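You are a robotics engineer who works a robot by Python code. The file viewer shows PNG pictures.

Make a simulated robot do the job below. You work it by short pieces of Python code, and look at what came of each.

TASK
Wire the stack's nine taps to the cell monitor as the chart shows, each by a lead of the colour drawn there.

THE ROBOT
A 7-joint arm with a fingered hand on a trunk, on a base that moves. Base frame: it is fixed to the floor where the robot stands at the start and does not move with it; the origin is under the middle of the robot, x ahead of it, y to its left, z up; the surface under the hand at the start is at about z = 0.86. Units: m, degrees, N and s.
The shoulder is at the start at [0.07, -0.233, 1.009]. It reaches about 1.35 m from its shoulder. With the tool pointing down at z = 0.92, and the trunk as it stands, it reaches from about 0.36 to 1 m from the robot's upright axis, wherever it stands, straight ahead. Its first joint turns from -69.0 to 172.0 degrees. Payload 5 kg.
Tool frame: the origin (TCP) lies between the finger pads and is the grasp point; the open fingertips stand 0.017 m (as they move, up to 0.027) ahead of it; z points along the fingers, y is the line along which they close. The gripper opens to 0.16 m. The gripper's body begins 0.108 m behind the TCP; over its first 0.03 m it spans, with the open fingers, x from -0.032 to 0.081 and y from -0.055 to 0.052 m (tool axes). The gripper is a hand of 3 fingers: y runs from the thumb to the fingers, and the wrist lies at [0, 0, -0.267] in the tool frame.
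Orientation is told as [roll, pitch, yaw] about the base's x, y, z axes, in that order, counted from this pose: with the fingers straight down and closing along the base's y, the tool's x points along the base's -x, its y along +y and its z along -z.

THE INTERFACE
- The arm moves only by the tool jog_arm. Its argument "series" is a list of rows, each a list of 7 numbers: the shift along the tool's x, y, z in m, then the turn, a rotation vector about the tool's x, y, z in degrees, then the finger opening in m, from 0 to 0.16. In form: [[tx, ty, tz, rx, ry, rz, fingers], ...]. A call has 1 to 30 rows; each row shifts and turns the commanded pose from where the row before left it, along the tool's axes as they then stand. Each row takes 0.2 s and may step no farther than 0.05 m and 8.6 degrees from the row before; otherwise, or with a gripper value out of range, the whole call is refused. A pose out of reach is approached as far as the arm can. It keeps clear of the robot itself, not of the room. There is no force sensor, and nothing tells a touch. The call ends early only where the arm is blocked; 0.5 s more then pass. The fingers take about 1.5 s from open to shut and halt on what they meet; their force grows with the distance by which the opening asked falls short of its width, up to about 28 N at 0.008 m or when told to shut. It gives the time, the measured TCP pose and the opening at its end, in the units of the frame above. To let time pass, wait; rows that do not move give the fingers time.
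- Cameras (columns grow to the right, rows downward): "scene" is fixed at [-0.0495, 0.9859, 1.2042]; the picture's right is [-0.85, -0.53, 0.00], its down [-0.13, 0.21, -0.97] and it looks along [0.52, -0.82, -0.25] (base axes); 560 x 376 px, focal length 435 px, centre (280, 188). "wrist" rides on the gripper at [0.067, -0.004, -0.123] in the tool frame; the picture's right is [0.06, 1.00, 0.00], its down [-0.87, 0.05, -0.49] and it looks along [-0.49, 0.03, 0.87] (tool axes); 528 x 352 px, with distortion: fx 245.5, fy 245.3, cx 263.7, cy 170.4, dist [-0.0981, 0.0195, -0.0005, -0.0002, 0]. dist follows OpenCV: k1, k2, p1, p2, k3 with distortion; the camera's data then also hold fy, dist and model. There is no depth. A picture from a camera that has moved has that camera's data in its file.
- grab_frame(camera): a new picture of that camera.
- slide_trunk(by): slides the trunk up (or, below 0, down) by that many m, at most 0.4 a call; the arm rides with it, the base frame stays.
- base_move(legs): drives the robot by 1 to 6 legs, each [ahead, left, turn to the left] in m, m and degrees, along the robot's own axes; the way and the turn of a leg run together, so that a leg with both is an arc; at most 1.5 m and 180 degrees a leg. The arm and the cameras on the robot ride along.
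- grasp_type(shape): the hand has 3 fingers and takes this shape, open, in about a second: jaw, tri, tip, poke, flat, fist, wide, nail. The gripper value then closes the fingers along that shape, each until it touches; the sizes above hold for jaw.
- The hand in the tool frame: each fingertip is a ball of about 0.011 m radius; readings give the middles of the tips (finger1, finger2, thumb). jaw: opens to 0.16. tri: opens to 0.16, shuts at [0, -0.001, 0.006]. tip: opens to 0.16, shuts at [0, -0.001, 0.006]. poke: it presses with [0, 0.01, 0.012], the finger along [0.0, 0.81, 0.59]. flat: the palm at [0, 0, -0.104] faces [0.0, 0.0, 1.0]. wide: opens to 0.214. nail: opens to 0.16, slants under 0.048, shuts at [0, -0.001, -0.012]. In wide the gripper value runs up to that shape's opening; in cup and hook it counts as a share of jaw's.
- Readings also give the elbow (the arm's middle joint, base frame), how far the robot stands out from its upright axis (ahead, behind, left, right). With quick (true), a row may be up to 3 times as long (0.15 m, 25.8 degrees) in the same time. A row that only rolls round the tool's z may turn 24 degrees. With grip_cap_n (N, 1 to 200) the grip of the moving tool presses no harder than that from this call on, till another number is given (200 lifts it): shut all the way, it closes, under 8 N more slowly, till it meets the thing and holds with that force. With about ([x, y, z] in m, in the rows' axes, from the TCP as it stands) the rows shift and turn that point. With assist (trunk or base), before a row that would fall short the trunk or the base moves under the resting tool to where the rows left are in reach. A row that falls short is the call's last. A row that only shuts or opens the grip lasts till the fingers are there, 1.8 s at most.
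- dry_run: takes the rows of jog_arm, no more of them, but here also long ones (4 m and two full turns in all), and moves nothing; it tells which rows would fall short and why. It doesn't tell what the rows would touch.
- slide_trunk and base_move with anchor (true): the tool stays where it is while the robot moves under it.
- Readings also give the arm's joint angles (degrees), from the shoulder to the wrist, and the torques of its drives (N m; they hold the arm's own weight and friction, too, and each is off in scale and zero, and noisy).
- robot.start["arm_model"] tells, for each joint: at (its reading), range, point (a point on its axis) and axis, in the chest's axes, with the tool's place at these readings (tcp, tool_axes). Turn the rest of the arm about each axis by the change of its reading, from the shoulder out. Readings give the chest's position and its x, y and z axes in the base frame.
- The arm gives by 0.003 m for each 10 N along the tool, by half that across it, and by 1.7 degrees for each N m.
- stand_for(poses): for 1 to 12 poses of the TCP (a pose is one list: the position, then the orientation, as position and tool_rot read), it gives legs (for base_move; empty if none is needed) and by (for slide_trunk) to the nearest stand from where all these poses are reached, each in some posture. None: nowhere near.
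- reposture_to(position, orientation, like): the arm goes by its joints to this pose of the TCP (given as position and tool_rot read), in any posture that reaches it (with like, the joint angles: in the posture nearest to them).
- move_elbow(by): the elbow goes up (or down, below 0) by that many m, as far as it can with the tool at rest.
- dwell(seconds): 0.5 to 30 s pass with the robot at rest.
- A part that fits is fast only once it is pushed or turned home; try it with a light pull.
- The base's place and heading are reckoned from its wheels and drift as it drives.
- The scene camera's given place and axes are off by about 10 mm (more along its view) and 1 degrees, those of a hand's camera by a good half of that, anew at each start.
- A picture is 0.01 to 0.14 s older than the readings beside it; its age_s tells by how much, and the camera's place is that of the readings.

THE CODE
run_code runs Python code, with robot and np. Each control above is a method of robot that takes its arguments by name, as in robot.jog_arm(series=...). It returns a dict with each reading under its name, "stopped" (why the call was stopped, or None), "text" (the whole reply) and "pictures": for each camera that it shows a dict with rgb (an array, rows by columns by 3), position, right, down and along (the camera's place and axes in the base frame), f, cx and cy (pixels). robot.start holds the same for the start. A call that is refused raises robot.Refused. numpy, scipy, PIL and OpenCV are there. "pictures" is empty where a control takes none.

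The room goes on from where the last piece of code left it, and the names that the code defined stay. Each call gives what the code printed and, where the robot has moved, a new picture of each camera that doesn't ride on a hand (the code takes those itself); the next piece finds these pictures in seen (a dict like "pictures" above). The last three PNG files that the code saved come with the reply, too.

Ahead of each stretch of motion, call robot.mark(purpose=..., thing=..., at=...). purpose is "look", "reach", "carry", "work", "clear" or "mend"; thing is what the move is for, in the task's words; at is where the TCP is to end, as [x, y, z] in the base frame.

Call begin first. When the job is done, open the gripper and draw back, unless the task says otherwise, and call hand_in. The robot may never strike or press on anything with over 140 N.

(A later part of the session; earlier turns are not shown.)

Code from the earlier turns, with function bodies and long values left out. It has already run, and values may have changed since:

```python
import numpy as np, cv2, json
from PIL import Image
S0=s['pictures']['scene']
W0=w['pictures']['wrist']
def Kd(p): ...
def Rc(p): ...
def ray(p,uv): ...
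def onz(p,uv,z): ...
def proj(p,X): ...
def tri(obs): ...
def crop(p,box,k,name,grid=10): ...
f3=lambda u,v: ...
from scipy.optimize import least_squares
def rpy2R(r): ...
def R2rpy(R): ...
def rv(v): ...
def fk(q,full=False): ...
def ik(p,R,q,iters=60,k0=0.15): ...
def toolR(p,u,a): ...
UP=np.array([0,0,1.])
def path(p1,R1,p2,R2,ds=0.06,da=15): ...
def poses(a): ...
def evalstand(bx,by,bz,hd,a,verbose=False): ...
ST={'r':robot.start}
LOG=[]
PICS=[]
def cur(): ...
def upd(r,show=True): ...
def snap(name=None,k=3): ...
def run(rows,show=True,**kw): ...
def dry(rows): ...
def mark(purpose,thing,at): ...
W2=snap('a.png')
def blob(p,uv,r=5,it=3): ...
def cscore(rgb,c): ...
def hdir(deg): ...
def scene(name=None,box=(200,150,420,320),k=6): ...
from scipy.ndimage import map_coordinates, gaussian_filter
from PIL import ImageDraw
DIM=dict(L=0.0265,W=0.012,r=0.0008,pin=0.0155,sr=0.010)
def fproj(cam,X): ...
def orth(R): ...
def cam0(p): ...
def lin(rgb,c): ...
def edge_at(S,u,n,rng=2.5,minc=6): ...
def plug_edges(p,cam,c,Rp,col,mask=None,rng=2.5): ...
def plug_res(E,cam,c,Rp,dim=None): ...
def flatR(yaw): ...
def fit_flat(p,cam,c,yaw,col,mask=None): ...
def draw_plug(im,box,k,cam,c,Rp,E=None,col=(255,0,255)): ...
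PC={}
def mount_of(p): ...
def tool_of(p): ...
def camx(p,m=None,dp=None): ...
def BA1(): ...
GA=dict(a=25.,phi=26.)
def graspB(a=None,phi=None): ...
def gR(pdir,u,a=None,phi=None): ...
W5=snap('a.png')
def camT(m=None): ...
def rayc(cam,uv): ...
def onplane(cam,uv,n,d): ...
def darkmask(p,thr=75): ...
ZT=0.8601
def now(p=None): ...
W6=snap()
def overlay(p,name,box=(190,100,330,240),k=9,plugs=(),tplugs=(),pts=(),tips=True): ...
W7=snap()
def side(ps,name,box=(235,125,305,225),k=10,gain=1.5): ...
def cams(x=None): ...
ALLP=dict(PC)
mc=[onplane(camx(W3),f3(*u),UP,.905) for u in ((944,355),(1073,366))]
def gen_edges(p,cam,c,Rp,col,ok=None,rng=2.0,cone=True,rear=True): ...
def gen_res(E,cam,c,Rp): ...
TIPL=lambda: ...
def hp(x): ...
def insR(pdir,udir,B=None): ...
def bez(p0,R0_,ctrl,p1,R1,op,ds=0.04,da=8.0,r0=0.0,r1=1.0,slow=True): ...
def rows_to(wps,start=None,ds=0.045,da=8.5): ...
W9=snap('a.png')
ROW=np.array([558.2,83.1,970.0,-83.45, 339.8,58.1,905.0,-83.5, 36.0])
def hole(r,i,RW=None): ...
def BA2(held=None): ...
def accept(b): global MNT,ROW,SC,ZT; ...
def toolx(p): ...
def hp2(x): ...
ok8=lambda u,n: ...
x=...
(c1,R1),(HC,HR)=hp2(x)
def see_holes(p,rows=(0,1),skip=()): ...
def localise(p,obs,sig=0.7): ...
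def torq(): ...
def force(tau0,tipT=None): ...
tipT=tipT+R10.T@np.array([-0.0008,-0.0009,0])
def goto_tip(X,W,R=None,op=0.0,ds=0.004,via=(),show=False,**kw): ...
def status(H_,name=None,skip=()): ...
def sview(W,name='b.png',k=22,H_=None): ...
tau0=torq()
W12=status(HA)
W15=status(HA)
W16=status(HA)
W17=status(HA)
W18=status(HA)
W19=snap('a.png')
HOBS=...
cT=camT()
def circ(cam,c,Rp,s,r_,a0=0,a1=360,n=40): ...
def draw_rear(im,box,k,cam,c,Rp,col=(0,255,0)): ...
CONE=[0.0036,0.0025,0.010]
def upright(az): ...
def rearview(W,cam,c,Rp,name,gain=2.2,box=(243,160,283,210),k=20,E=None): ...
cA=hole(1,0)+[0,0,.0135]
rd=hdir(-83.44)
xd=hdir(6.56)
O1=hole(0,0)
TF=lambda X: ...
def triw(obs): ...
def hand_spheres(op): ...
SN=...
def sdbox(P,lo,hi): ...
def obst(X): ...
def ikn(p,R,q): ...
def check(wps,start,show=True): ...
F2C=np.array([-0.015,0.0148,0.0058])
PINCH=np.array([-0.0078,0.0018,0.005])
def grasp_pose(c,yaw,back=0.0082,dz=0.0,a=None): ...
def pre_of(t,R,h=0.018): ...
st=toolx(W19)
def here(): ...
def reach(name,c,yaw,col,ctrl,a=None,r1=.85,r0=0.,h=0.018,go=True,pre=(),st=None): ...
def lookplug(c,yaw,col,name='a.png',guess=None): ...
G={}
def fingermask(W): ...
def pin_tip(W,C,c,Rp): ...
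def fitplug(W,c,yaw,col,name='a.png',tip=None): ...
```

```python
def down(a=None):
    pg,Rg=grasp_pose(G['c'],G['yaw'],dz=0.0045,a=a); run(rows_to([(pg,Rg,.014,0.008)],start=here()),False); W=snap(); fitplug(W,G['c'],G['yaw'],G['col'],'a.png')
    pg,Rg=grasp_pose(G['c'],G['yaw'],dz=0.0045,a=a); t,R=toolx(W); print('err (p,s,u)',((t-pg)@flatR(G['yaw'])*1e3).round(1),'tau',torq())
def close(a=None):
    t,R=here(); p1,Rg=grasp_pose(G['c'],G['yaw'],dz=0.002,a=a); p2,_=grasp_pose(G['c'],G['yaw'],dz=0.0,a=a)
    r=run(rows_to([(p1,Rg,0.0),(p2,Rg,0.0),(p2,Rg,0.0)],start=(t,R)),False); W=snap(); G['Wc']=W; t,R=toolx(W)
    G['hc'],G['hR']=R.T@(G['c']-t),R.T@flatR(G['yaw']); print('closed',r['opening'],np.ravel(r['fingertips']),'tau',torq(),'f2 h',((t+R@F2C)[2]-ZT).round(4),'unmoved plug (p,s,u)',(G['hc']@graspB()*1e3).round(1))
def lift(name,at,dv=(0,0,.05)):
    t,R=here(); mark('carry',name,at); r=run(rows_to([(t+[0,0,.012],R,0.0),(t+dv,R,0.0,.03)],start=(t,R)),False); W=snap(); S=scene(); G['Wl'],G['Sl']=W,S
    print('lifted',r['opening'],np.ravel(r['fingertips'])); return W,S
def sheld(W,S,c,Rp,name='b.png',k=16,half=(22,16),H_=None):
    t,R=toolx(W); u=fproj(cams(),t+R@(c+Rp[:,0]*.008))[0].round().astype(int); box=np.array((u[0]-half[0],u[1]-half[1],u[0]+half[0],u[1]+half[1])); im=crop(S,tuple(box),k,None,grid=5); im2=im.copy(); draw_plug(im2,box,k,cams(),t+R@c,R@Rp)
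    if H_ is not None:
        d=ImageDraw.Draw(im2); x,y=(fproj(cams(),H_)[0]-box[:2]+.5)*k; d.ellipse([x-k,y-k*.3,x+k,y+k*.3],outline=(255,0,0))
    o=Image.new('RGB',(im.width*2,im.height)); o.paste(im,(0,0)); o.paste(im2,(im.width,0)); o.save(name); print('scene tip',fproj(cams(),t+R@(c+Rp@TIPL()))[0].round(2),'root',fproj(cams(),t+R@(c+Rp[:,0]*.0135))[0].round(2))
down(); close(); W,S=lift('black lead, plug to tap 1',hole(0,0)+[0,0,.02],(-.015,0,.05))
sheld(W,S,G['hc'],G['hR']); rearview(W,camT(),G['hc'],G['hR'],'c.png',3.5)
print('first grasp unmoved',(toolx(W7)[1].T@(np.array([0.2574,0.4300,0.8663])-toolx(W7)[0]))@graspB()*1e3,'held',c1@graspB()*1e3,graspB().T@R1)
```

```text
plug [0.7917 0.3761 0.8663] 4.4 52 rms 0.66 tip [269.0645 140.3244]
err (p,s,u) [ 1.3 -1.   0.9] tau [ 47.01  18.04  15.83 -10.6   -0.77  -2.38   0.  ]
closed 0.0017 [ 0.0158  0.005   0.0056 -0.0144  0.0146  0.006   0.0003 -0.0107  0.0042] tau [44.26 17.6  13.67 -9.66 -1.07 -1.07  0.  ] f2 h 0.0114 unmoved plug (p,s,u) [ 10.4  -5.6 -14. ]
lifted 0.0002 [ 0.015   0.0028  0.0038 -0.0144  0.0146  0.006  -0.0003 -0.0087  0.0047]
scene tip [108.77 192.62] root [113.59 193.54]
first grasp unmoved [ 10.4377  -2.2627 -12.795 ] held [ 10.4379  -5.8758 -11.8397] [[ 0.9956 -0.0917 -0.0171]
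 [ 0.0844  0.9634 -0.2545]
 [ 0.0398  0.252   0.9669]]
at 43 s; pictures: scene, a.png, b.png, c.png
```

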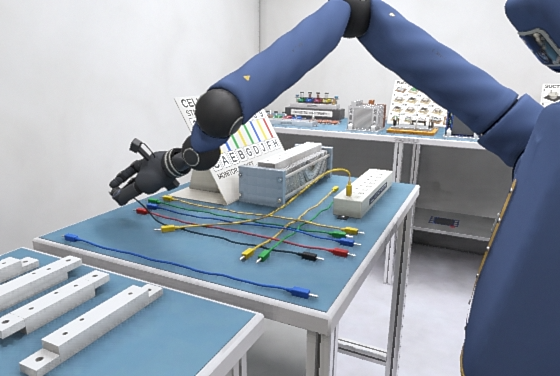

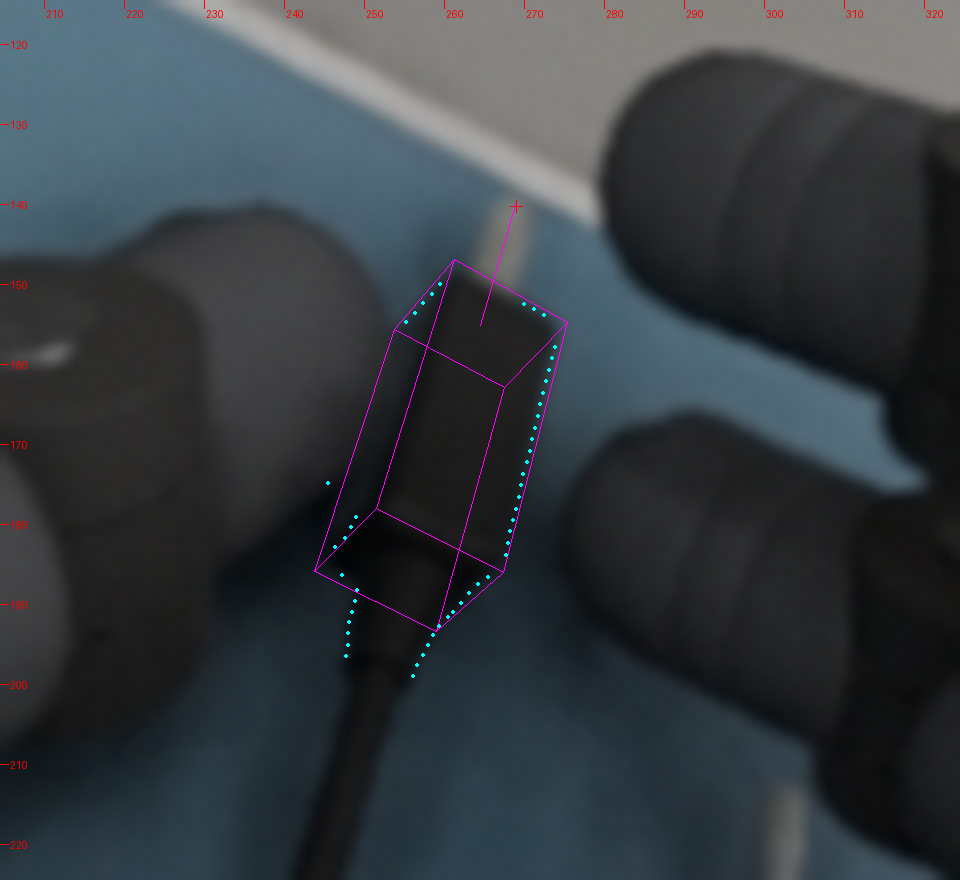

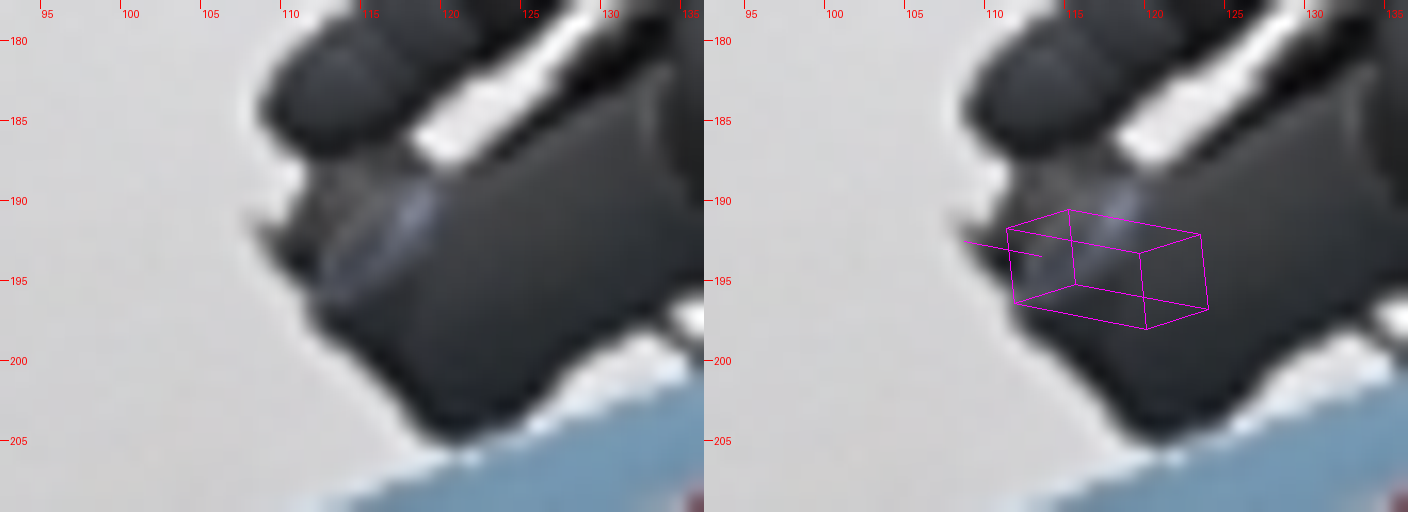

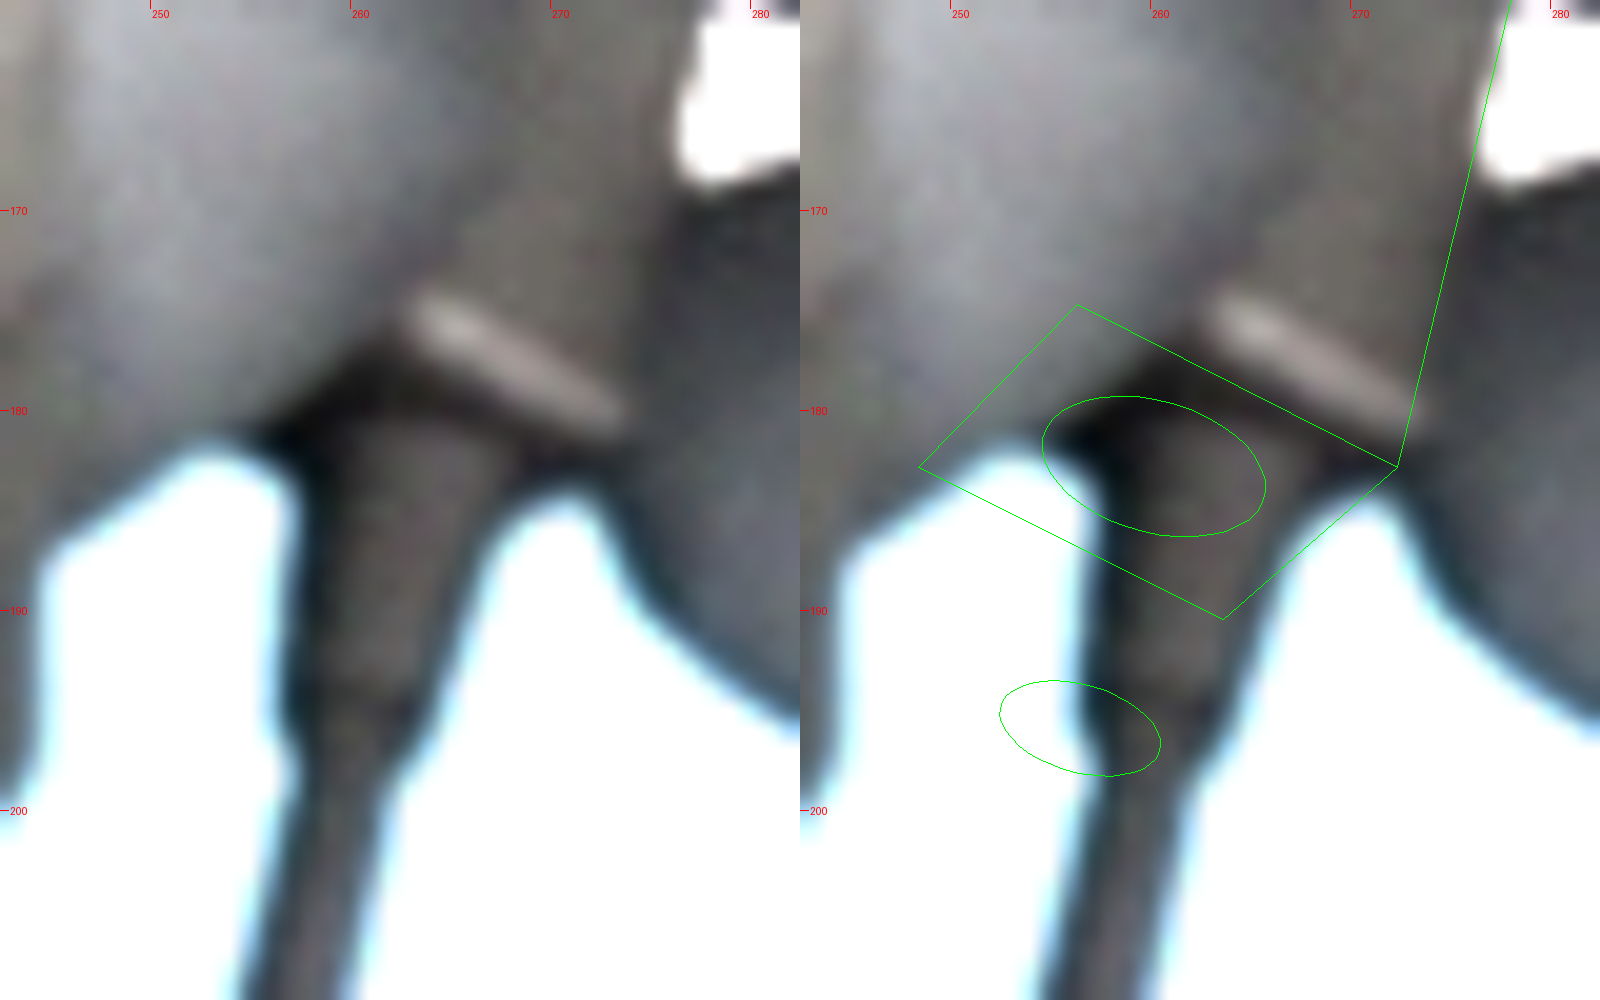

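```python
B0=graspB(25,26)
def nominal_held():
    hR=G['hR']@rv(np.radians([14,-2,0])); hc=G['hc']+G['hR'][:,2]*0.0012
    s=(hc@graspB())[1]; hc=hc+graspB()[:,1]*(-0.0066-s); return hc,hR
def carry(name,H_,az,ctrl,h=0.035,r0=0.,r1=.9,go=True,pre=()):
    global tipT,HC,HR
    HC,HR=G['HC'],G['HR']; tipT=HC+HR@TIPL(); st=here(); Ri=insR(HR[:,0],hdir(az)); pS=H_+[0,0,h]-Ri@tipT; G.update(H=H_,az=az)
    s2=(pre[-1][0],pre[-1][1]) if pre else st
    wps=list(pre)+bez(*s2,ctrl(s2[0],pS),pS,Ri,0.0,r0=r0,r1=r1); check(wps,st); rows=rows_to(wps,start=st)
    ext=rows_to([(pS-[0,0,h+.02],Ri,0.0)],start=(pS,Ri)); d=robot.dry_run(series=(rows+ext)[:30])['text'].split('\n')[0]; print(len(rows),d)
    if not go or 'every row' not in d: return None
    mark('carry',name,pS-[0,0,h]); r=run(rows); print(np.ravel(r['fingertips']))
    W=snap('a.png',2); ob=see_holes(W); localise(W,ob); G['Ws'],G['Ss']=W,scene(); HOBS.extend(ob)
    sheld(W,G['Ss'],HC,HR,half=(20,24),k=16); rearview(W,camT(),HC,HR,'c.png',3.5 if G['col']=='K' else 2.2); return W
G['HC'],G['HR']=nominal_held()
carry('black lead, plug to tap 1',hole(0,0),-118,lambda a,b:[a+[-.12,-.02,.12],b+[-.03,.09,.07]]);
```

```text
{'stack': (0.05, 'f1'), 'mon': (0.189, 'f1P'), 'chart': (0.088, 'f1'), 'table': (0.064, 'thP')} ik 0.0 [ 131.   44. -101.  112.  -66.   29.  -10.]
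20 every row is in reach
t 47.8 stop None p [0.5553, 0.0671, 1.0445] rot [-13.5, -23.8, 91.9] op 0.0001 q [132.0, 43.9, -101.4, 113.3, -65.3, 28.6, -8.4]
[ 0.0148  0.0018  0.0039 -0.0144  0.0146  0.006   0.0004 -0.0101  0.0042]
holes [(0, 0), (0, 1), (0, 2)] dp [-0.27  0.51  0.86  0.01  0.   -0.  ] res 0.6
scene tip [267.8  146.65] root [267.83 140.44]
at 49 s; pictures: scene, a.png, b.png, c.png
```

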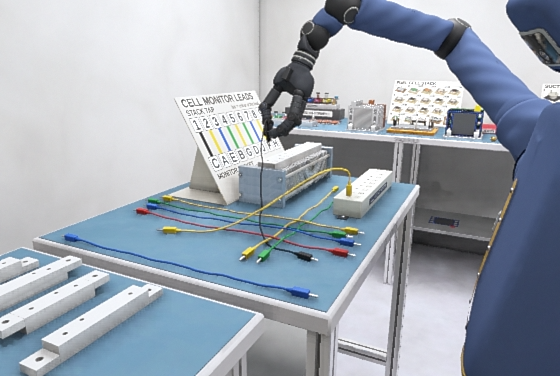

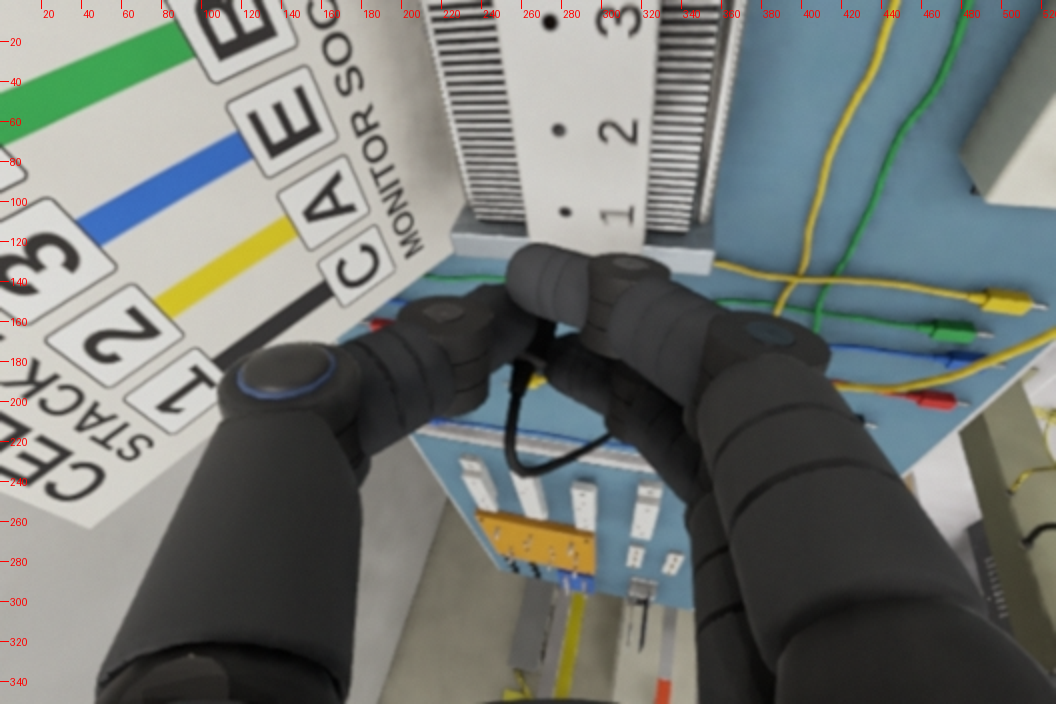

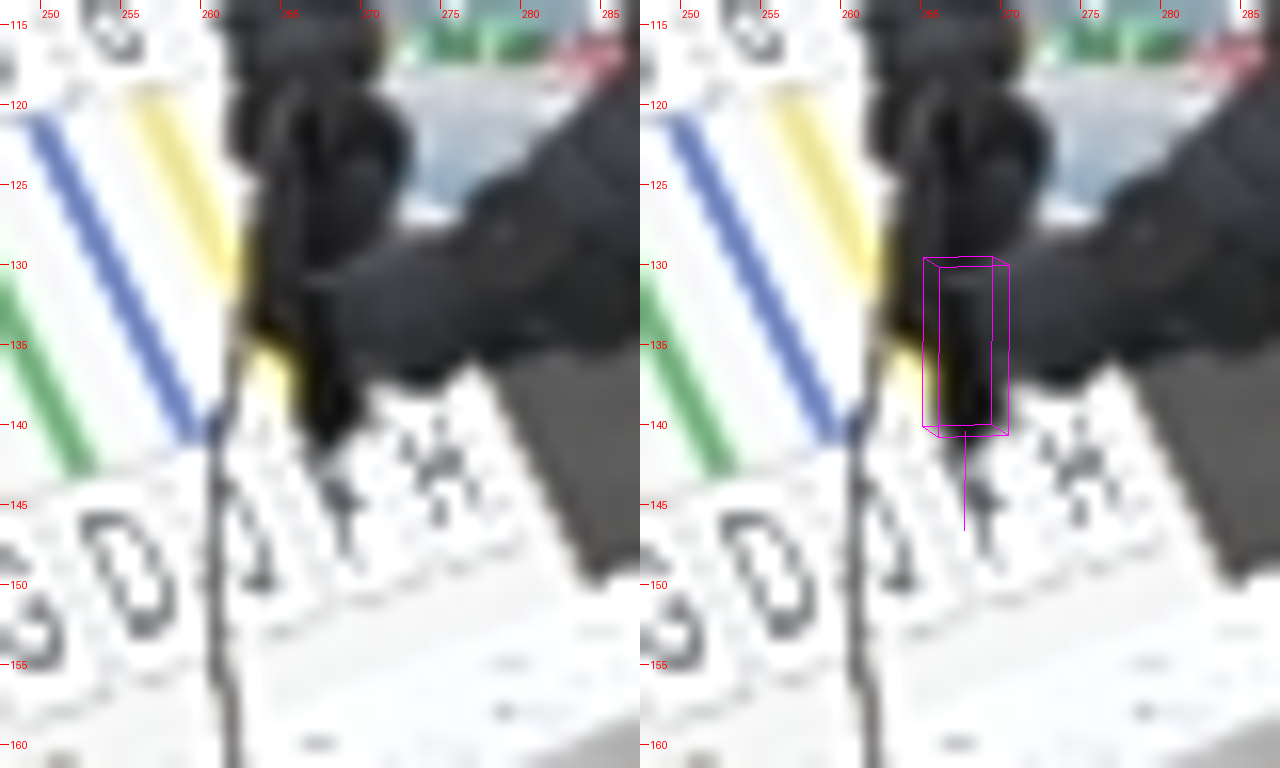

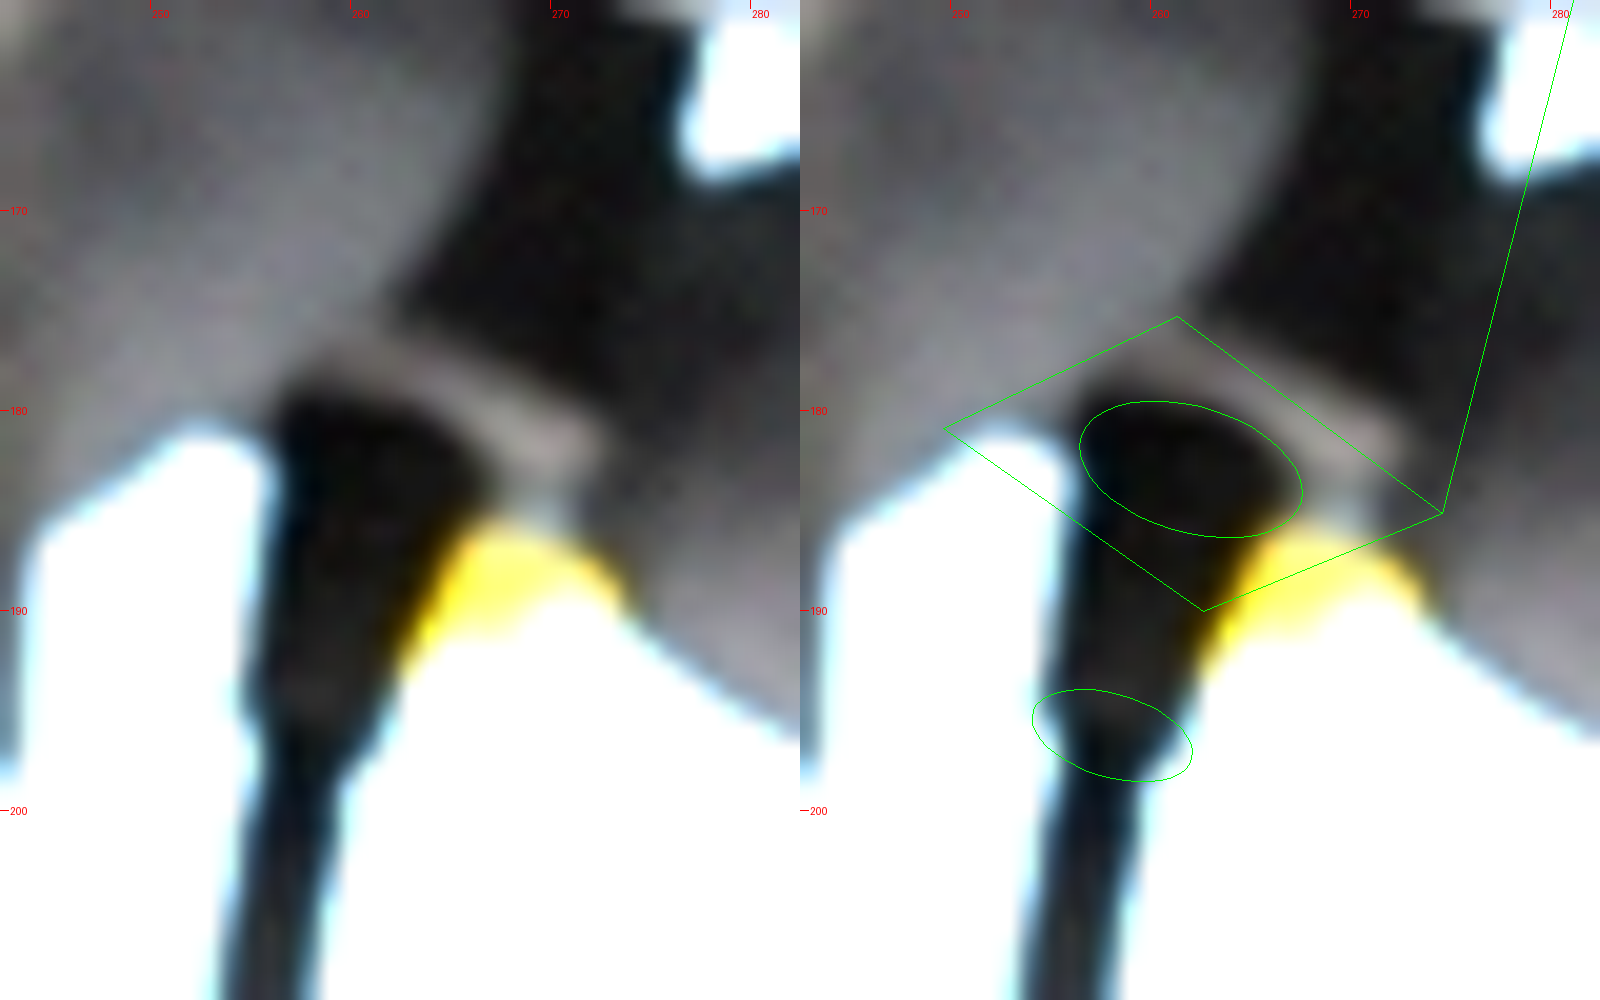

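```python
def edge_abs(rgb,u,n,rng=1.5,minc=4):
    t=np.arange(-rng-2,rng+2.01,0.25); P=u+t[:,None]*n; tg=np.array([-n[1],n[0]]); f=rgb.astype(float)@np.array([.3,.59,.11])
    v=np.mean([map_coordinates(f,(P+k*tg)[:,::-1].T,order=1) for k in(-.5,0,.5)],0); g=np.gradient(v,0.25)
    gs=np.convolve(g,np.ones(5)/5,'same'); i=np.argmax(np.where(np.abs(t)<=rng,gs,-1e9))
    if gs[i]<minc or abs(t[i])>=rng: return None
    w=np.clip(g-0.35*gs[i],0,None)*(np.abs(t-t[i])<=1.5); return u+n*(w*t).sum()/w.sum()
def rear_edges(W,cam,c,Rp,rng=1.5,use='acrb'):
    out=[]; L=DIM['L']/2; v=(cam[0]-c)@Rp; a0=np.arctan2(v[1],v[2]); P=lambda X:fproj(cam,c+np.atleast_2d(X)@Rp.T)
    if 'a' in use:
      for a in a0+np.radians(np.arange(-50,71,12))*-1:
        X=np.array([-L,CONE[0]*np.sin(a),CONE[0]*np.cos(a)]); X2=np.array([-L,CONE[0]*np.sin(a+.05),CONE[0]*np.cos(a+.05)]); U=P([X,X2,[-L,0,0]]); d=U[1]-U[0]; d/=np.linalg.norm(d); n=np.array([d[1],-d[0]]); n*=np.sign(n@(U[0]-U[2]))
        m=edge_abs(W['rgb'],U[0],n,rng,2.5)
        if m is not None: out.append(np.r_[X,0,m,n,0])
    if 'c' in use:
      for k in np.arange(0.004,0.0096,0.0008):
        X=np.array([-L-k,0,0]); r_=CONE[0]+(CONE[1]-CONE[0])*k/CONE[2]; U=P([X,X+[.001,0,0]]); d=U[1]-U[0]; d/=np.linalg.norm(d); pxm=245.5/((c+Rp@X-cam[0])@cam[1][:,2]); ms=[]
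        for sg in(1,-1):
            n=sg*np.array([d[1],-d[0]]); m=edge_abs(W['rgb'],U[0]+n*r_*pxm,n,rng,6)
            if m is not None: ms.append(np.r_[X,r_,m,n,1])
        if len(ms)==2: out+=ms
    h=DIM['W']/2-DIM['r']
    if 'r' in use:
      for s in np.arange(-.008,.008,.001):
        X=np.array([s,-h,h]); U=P([X,X+[.001,0,0]]); d=U[1]-U[0]; d/=np.linalg.norm(d); n=np.array([d[1],-d[0]]); n*=np.sign(n[0]); u=U[0]+n*DIM['r']*1.6; o_=u+3*n
        g=W['rgb'].astype(float).mean(2); q=[g[int(round(o_[1]+j)),int(round(o_[0]))] for j in(-2,0,2)]
        if min(q)<85: continue
        m=edge_abs(W['rgb'],u,n,rng+.5,6)
        if m is not None: out.append(np.r_[X,DIM['r'],m,n,2])
    if 'b' in use:
      for k in np.arange(-0.003,0.0041,0.001):
        X=np.array([-L+.0006,-k,DIM['W']/2-.0002]); U=P([X,X+[0,.001,0]]); d=U[1]-U[0]; d/=np.linalg.norm(d); n=np.array([d[1],-d[0]]); n*=np.sign(n[1])
        m=edge_abs(W['rgb'],U[0],n,rng+.5,2.5)
        if m is not None: out.append(np.r_[X,0,m,n,3])
    return np.array(out).reshape(-1,9)
def endring(W,cam,c,Rp):
    """place along the axis where the silhouette narrows from cone to cable: returns s (m behind the body)"""
    L=DIM['L']/2; ks=np.arange(.006,.0141,.0004); ws=[]
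    for k in ks:
        X=np.array([-L-k,0,0]); U=fproj(cam,c+np.array([X,X+[.001,0,0]])@Rp.T); d=U[1]-U[0]; d/=np.linalg.norm(d); n=np.array([d[1],-d[0]]); r_=(4.3 if k<.011 else 3.4)
        ms=[edge_abs(W['rgb'],U[0]+sg*n*r_,sg*n,2,4) for sg in(1,-1)]
        ws.append(np.linalg.norm(ms[0]-ms[1]) if all(m is not None for m in ms) else np.nan)
    return ks,np.array(ws)
for W in (W18,W16,W17,W15):
    E=rear_edges(W,camx(W),cA,upright(ROW[7]-12)); rr=gen_res(E,camx(W),cA,upright(ROW[7]-12)); print([(int(k),rr[E[:,8]==k].round(1)) for k in np.unique(E[:,8])])
# first plug at the mouth: true tip = hole centre
t,R=toolx(W12); tip12=R.T@(hole(1,0)-[0,0,.0024]-t); print('tip12',tip12@graspB(),R.T@-UP@graspB())
print(endring(G['Ws'],camT(),HC,HR)[1].round(1)); print(endring(W9,camT(),*hp2(x)[1])[1].round(1) if len(x)==12 else '')
```

```text
[(0, array([0.5, 0.6, 0.6, 0.6, 0.6, 0.7, 0.7, 0.6, 0.4, 0.3, 0.4])), (1, array([ 0.1,  0.8, -0.3,  0.7, -0.5,  0.9, -0.6,  0.9])), (2, array([0.8])), (3, array([-0.6, -0.4, -0.2,  0.2,  0.2,  0.2, -0.1, -0.4]))]
[(0, array([ 0.3,  0.2,  0.2,  0.1,  0.2,  0.3,  0.3,  0.2,  0. , -0. , -0.1])), (1, array([-0.3,  0.3, -0.4,  0.3, -0.4,  0.5, -0.4,  0.9, -0.4,  1.2])), (3, array([-0.1, -0.1,  0.1,  0.2,  0. , -0.1, -0.1,  0.2]))]
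[(0, array([0.5, 0.3, 0.3, 0.4, 0.5, 0.5, 0.5, 0.6, 0.6, 0.6, 0.6])), (1, array([-0.6,  0.6, -0.5,  0.6, -0.4,  0.6, -0.5,  0.8, -0.8,  0.8, -1. ,  0.6, -1. ,  0.5])), (2, array([0.9])), (3, array([-0.6, -0.5, -0.2, -0.2, -0.2, -0.2,  0.2,  0.1]))]
[(0, array([ 0.4,  0.2, -0. , -0.2, -0.2, -0.3, -0.2, -0.4, -0.5, -0.4, -0.3])), (1, array([ 0.7,  0. ,  0.7, -0.1,  0.4,  0. , -0.1,  0.1, -0.1,  0.1, -0.1,  0.2])), (3, array([0.3, 0.4, 0.5, 0.5, 0.6, 0.7, 0.8, 0.9]))]
tip12 [ 0.0398 -0.006  -0.0112] [0.9995 0.0035 0.0327]
[9.4 9.2 9.  8.9 8.8 8.7 8.6 8.5 8.4 8.1 7.6 6.7 5.8 5.5 5.4 5.4 5.5 5.6 5.7 5.8 5.8]
[nan nan nan nan nan nan nan nan nan nan nan nan nan nan nan nan nan nan nan 9.5 9. ]
at 49 s; pictures: none, as the robot has not moved
```

```python
CONE=[0.00345,0.0026,0.010]
def step_k(W,cam,c,Rp):
    ks,ws=endring(W,cam,c,Rp); a=ws[(ks>.0065)&(ks<.0086)]; b_=ws[ks>.0125]
    if np.isnan(a).all() or np.isnan(b_).all(): return None
    wa,wb=np.nanmin(a)-.3,np.nanmedian(b_)
    if not(7<wa<9.8 and 4.6<wb<7): return None
    mid=(wa+wb)/2
    for i in range(len(ks)-1):
        if ws[i]>=mid>ws[i+1]: return ks[i]+(ks[i+1]-ks[i])*(ws[i]-mid)/(ws[i]-ws[i+1])
    return None
print('lying',[step_k(W,camx(W),c_,flatR(y_)) for W,c_,y_ in ((G['W'],G['c'],G['yaw']),(PICS[G['W']['id']-1],np.array([0.7921,0.3761,0.8663]),4.3),(W6,np.array([0.2574,0.4302,0.8658]),186.1),(W5,*PC['Rn']),(W5,*PC['Kn']))])
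STEP=0.0105
def fit_held(W,S=None,spts=(),use='acrb',step=True,show=True,sig=(0.7,2.5,1.0,12,1.7,5),extra=None):
    c0,R0_=nominal_held(); cT=camT(); x=G.get('x',np.zeros(6)).copy() if G.get('xid')==G['Wc']['id'] else np.zeros(6)
    def st(x):
        Rd=G['hR']@rv(np.radians([0,x[4],x[5]]))@G['hR'].T; piv=c0-R0_[:,0]*.008
        return piv+Rd@(c0-piv)+G['hR']@x[:3]/1e3, Rd@R0_@rv(np.radians([x[3],0,0]))
    t,R=toolx(W)
    for rng in (3.5,2.5,1.5,1.5):
        c_,R_=st(x); E=rear_edges(W,cT,c_,R_,rng,use); k=step_k(W,cT,c_,R_) if step and rng<2 else None
        if k is not None: U=fproj(cT,[c_-R_[:,0]*(.0135+k),c_]); ud=(U[1]-U[0])/np.linalg.norm(U[1]-U[0])
        def f(x):
            c_,R_=st(x); r=[gen_res(E,cT,c_,R_)/np.array([.7,.7,.9,1.0])[E[:,8].astype(int)],x/np.array(sig)]
            if k is not None: r.append([(fproj(cT,c_-R_[:,0]*(.0135+STEP))[0]-U[0])@ud/.35])
            for s_,uv,sg in spts: r.append((fproj(cams(),t+R@(c_+R_[:,0]*s_))[0]-uv)/sg)
            if extra: r.append(extra(c_,R_))
            return np.concatenate(r)
        o=least_squares(f,x,loss='soft_l1'); x=o.x
    global HC,HR,tipT
    HC,HR=st(x); tipT=HC+HR@TIPL(); G.update(HC=HC,HR=HR,x=x,xid=G['Wc']['id'])
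    J=np.array([(st(x+d*.01)[0]+st(x+d*.01)[1]@TIPL()-tipT)/.01 for d in np.eye(6)]).T; Cv=J@np.linalg.inv(o.jac.T@o.jac)@J.T; B=graspB()
    print('x',x.round(1),'n',np.bincount(E[:,8].astype(int),minlength=4),'k',k,'rms',np.sqrt(np.mean(o.fun**2)).round(2),'tip psu',(tipT@B*1e3).round(1),'+-',(np.sqrt(np.diag(B.T@Cv@B))*1e3).round(1))
    if show: rearview(W,cT,HC,HR,'c.png',3.5 if G['col']=='K' else 2.0,E=E)
def approach(h=0.0025):
    global tau0
    t,R=here(); Ri=insR(HR[:,0],hdir(G['az'])); H_=G['H']; pS=H_+[0,0,h]-Ri@tipT
    run(rows_to([(pS+[0,0,.007],Ri,0.0,.015),(pS,Ri,0.0,.007)],start=(t,R)),False); tau0=torq(); W=snap(); ob=see_holes(W); localise(W,ob); HOBS.extend(ob); S=scene(); G['Wa'],G['Sa']=W,S
    fit_held(W); t,R=toolx(W); print('tip-hole',((t+R@tipT-H_)*1e3).round(2)); sheld(W,S,HC,HR,half=(18,20),k=20,H_=H_); print('scene hole',fproj(cams(),H_)[0].round(2))
fit_held(G['Ws']); approach()
```

```text
lying [np.float64(0.011044782134175686), np.float64(0.011052053400625839), None, None, None]
x [ 0.1  0.7  0.3 -9.5  0.1  1.6] n [11 14  0  8] k 0.010572670645938895 rms 0.37 tip psu [ 40.   -5.1 -11.6] +- [0.5 2.5 1.4]
holes [(0, 1), (0, 2)] dp [ 0.64  0.22  0.45 -0.   -0.01  0.01] res 0.2
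x [  0.1   1.1   0.4 -13.5  -0.3  -0.3] n [11 14  0  8] k 0.01072419137296758 rms 0.42 tip psu [ 39.9  -5.9 -11.2] +- [0.5 2.5 1.4]
tip-hole [-2.77  1.27  0.9 ]
scene tip [267.79 159.84] root [267.63 153.7 ]
scene hole [267.18 159.97]
at 53 s; pictures: scene, c.png, b.png
```

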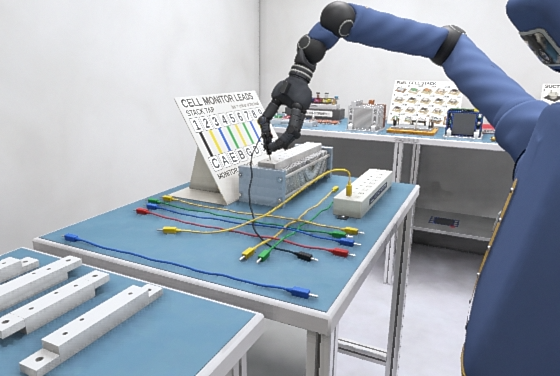

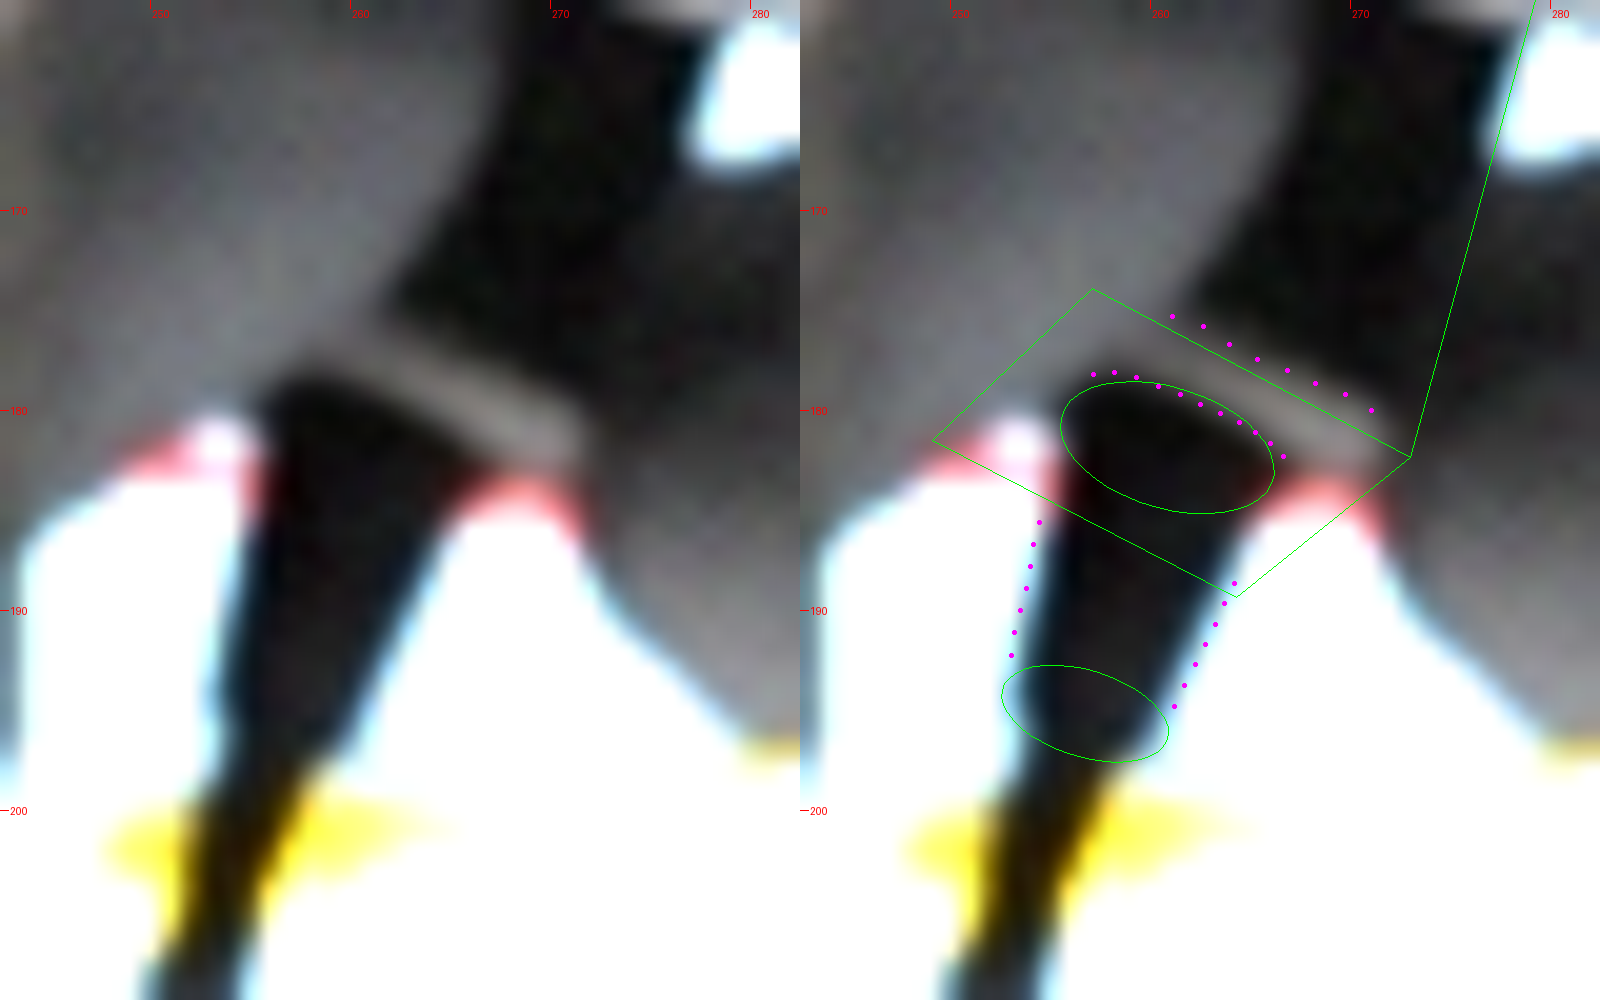

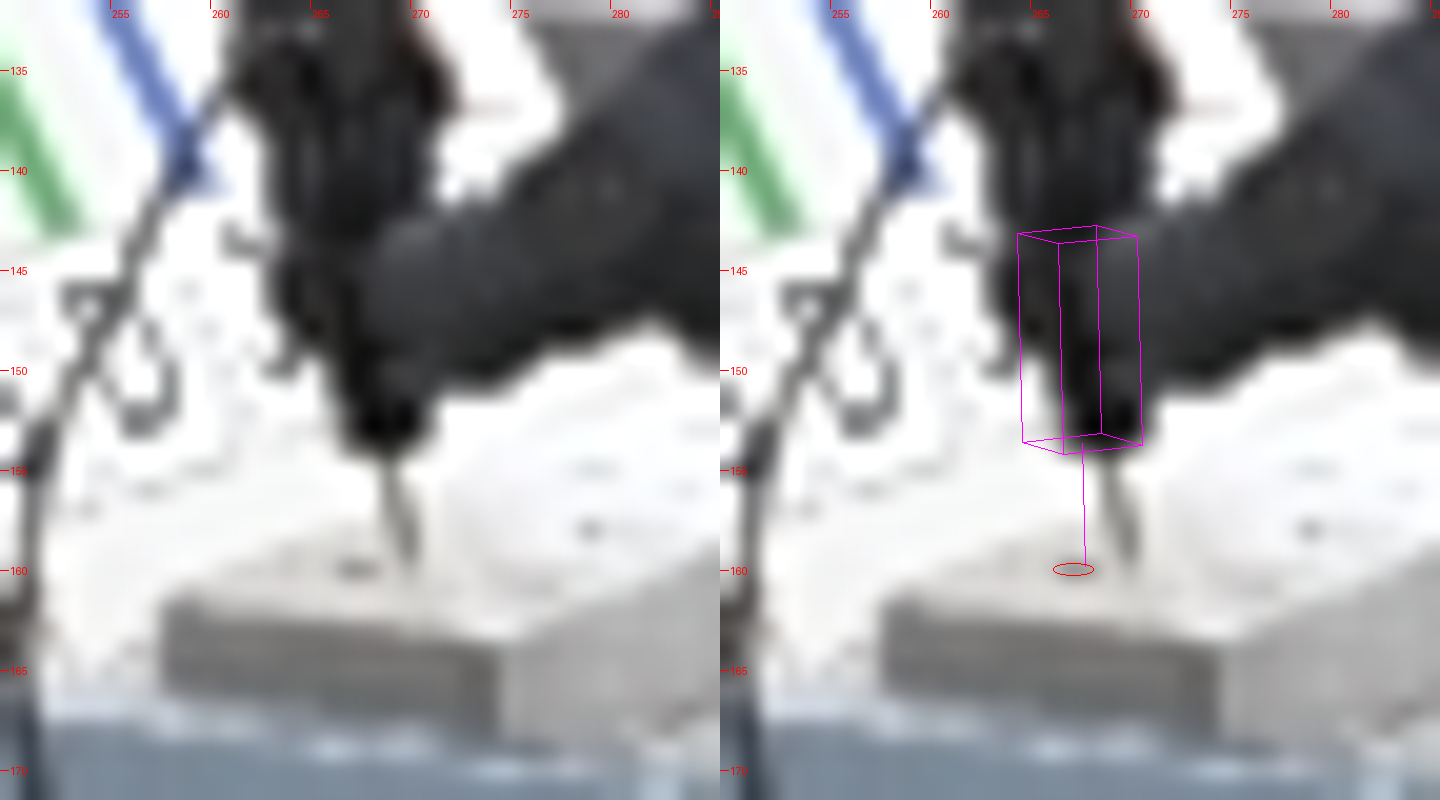

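```python
print(LOG[-2]['joint torques'],LOG[-1]['joint torques'],LOG[-1]['fingertips'],LOG[-2]['fingertips'])
side([G['Wl'],G['Ws'],G['Wa']],'a.png',box=(240,140,290,225),k=11,gain=2.5)
ims=[crop(S,(245,115,290,168),13,None,grid=5) for S in (S0,G['Ss'],G['Sa'])]; o=Image.new('RGB',(ims[0].width*3,ims[0].height))
for i,im in enumerate(ims): o.paste(im,(i*im.width,0))
o.save('b.png')
for W in (G['Ws'],G['Wa']): print(R2rpy(toolx(W)[1]), toolx(W)[0])
```

```text
[36.71, -15.2, 21.56, -10.24, 1.92, -0.46, -0.02] [37.68, -15.51, 22.78, -9.39, 2.0, -0.37, -0.03] [[0.0148, 0.0018, 0.0039], [-0.0149, 0.0134, 0.0053], [0.0004, -0.0101, 0.0042]] [[0.0148, 0.0018, 0.0039], [-0.0144, 0.0146, 0.006], [0.0004, -0.0101, 0.0042]]
[-13.6233 -23.761   91.9661] [0.5558 0.0667 1.0443]
[-11.5718 -24.2006  91.7969] [0.5562 0.0682 1.0101]
at 53 s; pictures: a.png, b.png
```

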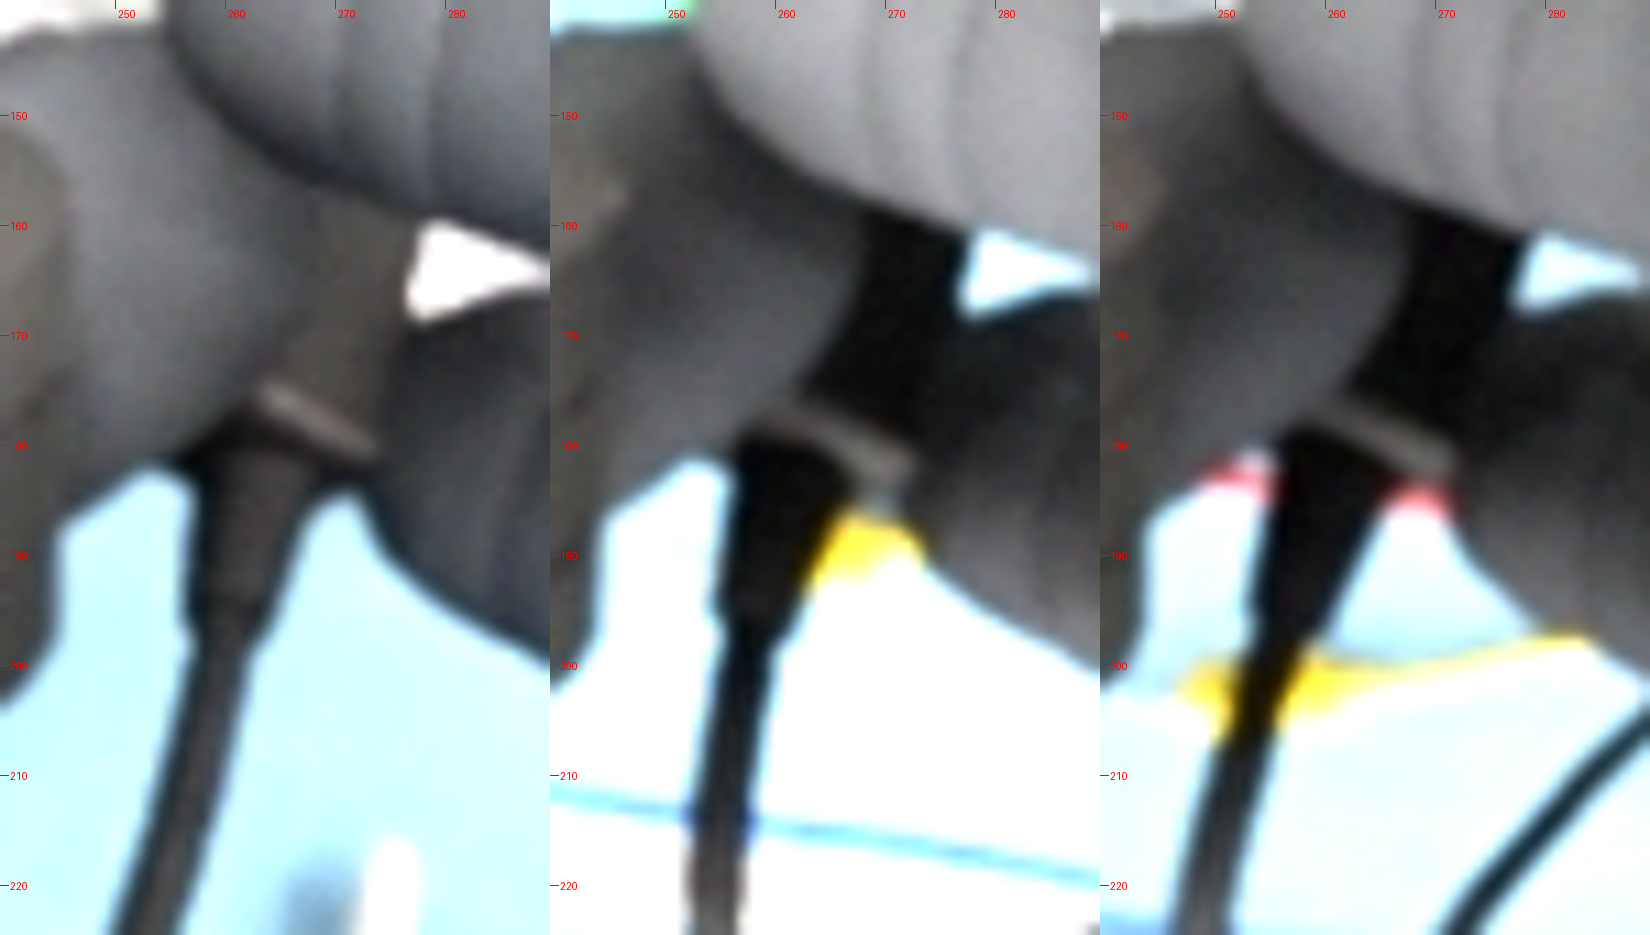

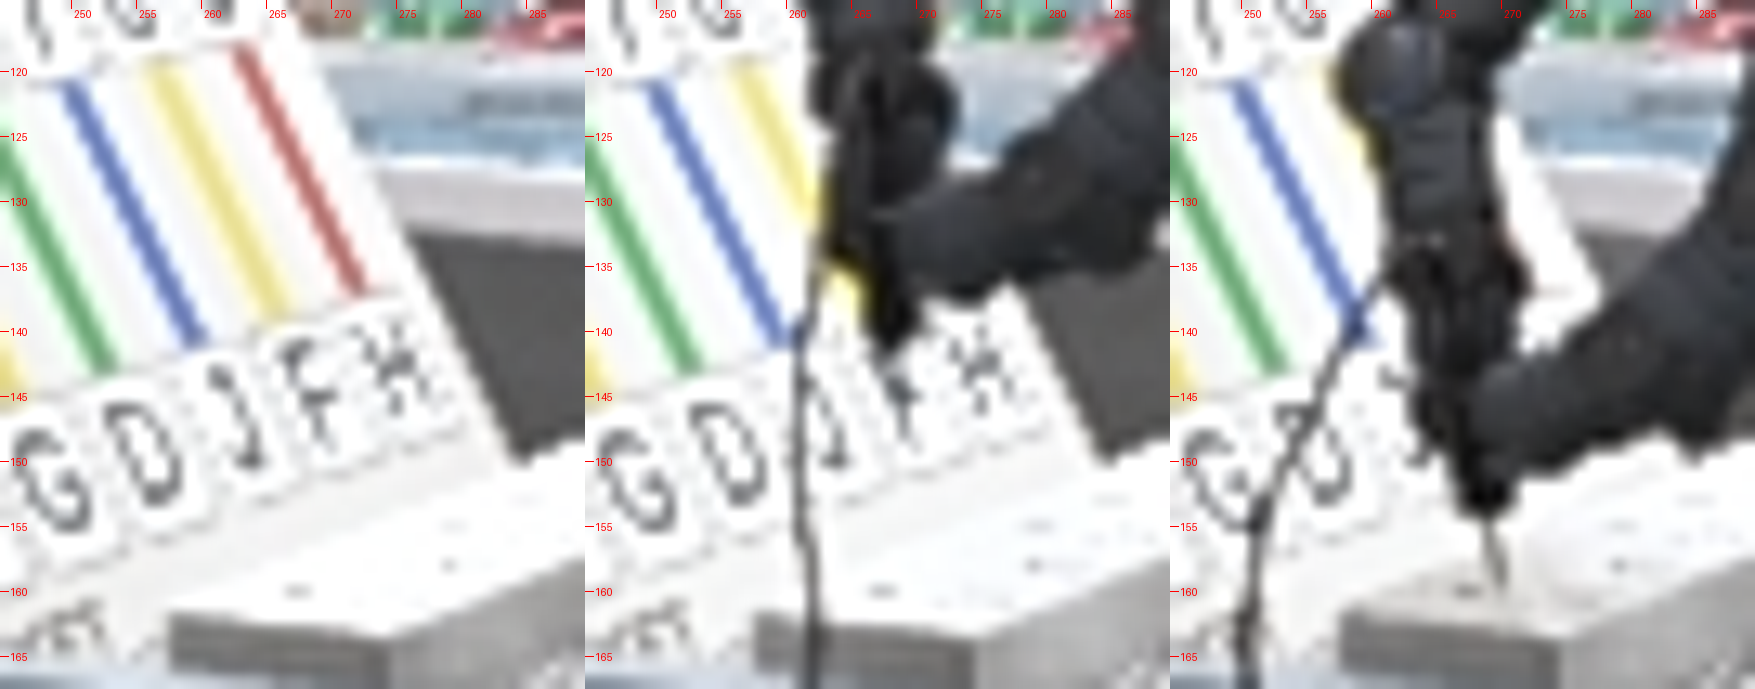

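```python
import inspect
STEP=0.01105
_re=rear_edges
def rear_edges(W,cam,c,Rp,rng=1.5,use='acrb'):
    E=_re(W,cam,c,Rp,rng,use.replace('r','')); out=list(E)
    if 'r' in use:
        g=W['rgb'].astype(float)@np.array([.3,.59,.11]); h=DIM['W']/2-DIM['r']; P=lambda X:fproj(cam,c+np.atleast_2d(X)@Rp.T); cand=[]
        for s in np.arange(-.009,.009,.0008):
            X=np.array([s,-h,h]); U=P([X,X+[.001,0,0]]); d=U[1]-U[0]; d/=np.linalg.norm(d); n=np.array([d[1],-d[0]]); n*=np.sign(n[0]); u=U[0]+n*DIM['r']*1.6
            if not 158<u[1]<171: continue
            m=edge_abs(W['rgb'],u,n,rng+1,4)
            if m is None: continue
            a,b_=[map_coordinates(g,(m+k*n)[::-1,None],order=1)[0] for k in(2,-2)]; cand.append((a-b_,np.r_[X,DIM['r'],m,n,2]))
        if cand:
            mx=max(k for k,_ in cand); out+=[e for k,e in cand if k>0.85*mx and k>12]
    return np.array(out).reshape(-1,9)
for W in (W18,W16,W17,W15):
    E=rear_edges(W,camx(W),cA,upright(ROW[7]-12)); rr=gen_res(E,camx(W),cA,upright(ROW[7]-12)); print(rr[E[:,8]==2].round(1))
Wa=G['Wa']
fit_held(Wa,sig=(1,2.5,1.5,12,4,10))
fit_held(Wa,spts=[(.0295,(270.0,159.9),np.array([.2,.4])),(.016,(269.0,155.0),np.array([.2,.5])),(.0135,(268.8,154.2),np.array([.3,.3]))],sig=(1,2.5,1.5,12,6,10))
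t,R=toolx(Wa); print('tip-hole',((t+R@tipT-G['H'])*1e3).round(2),'dir',R@HR[:,0]); sheld(Wa,G['Sa'],HC,HR,half=(18,20),k=20,H_=G['H'])
```

```text
[0.8 0.8 0.9]
[0.9 0.8 0.6]
[0.9 0.9]
[0.8 0.6]
x [  0.3   0.6   0.1 -14.7   1.   -2.2] n [11 14  4  8] k 0.010940210691864526 rms 0.38 tip psu [ 40.1  -7.6 -12.5] +- [0.8 1.5 2.3]
x [  1.3   0.4   0.4 -23.9  -8.9  -0.7] n [11 14  3  7] k 0.010715879679356303 rms 0.58 tip psu [40.5 -6.9 -5.7] +- [0.5 2.3 1.4]
tip-hole [-6.21 -3.18  0.16] dir [-0.114  -0.119  -0.9863]
scene tip [269.86 159.98] root [268.87 154.01]
at 53 s; pictures: c.png, b.png
```

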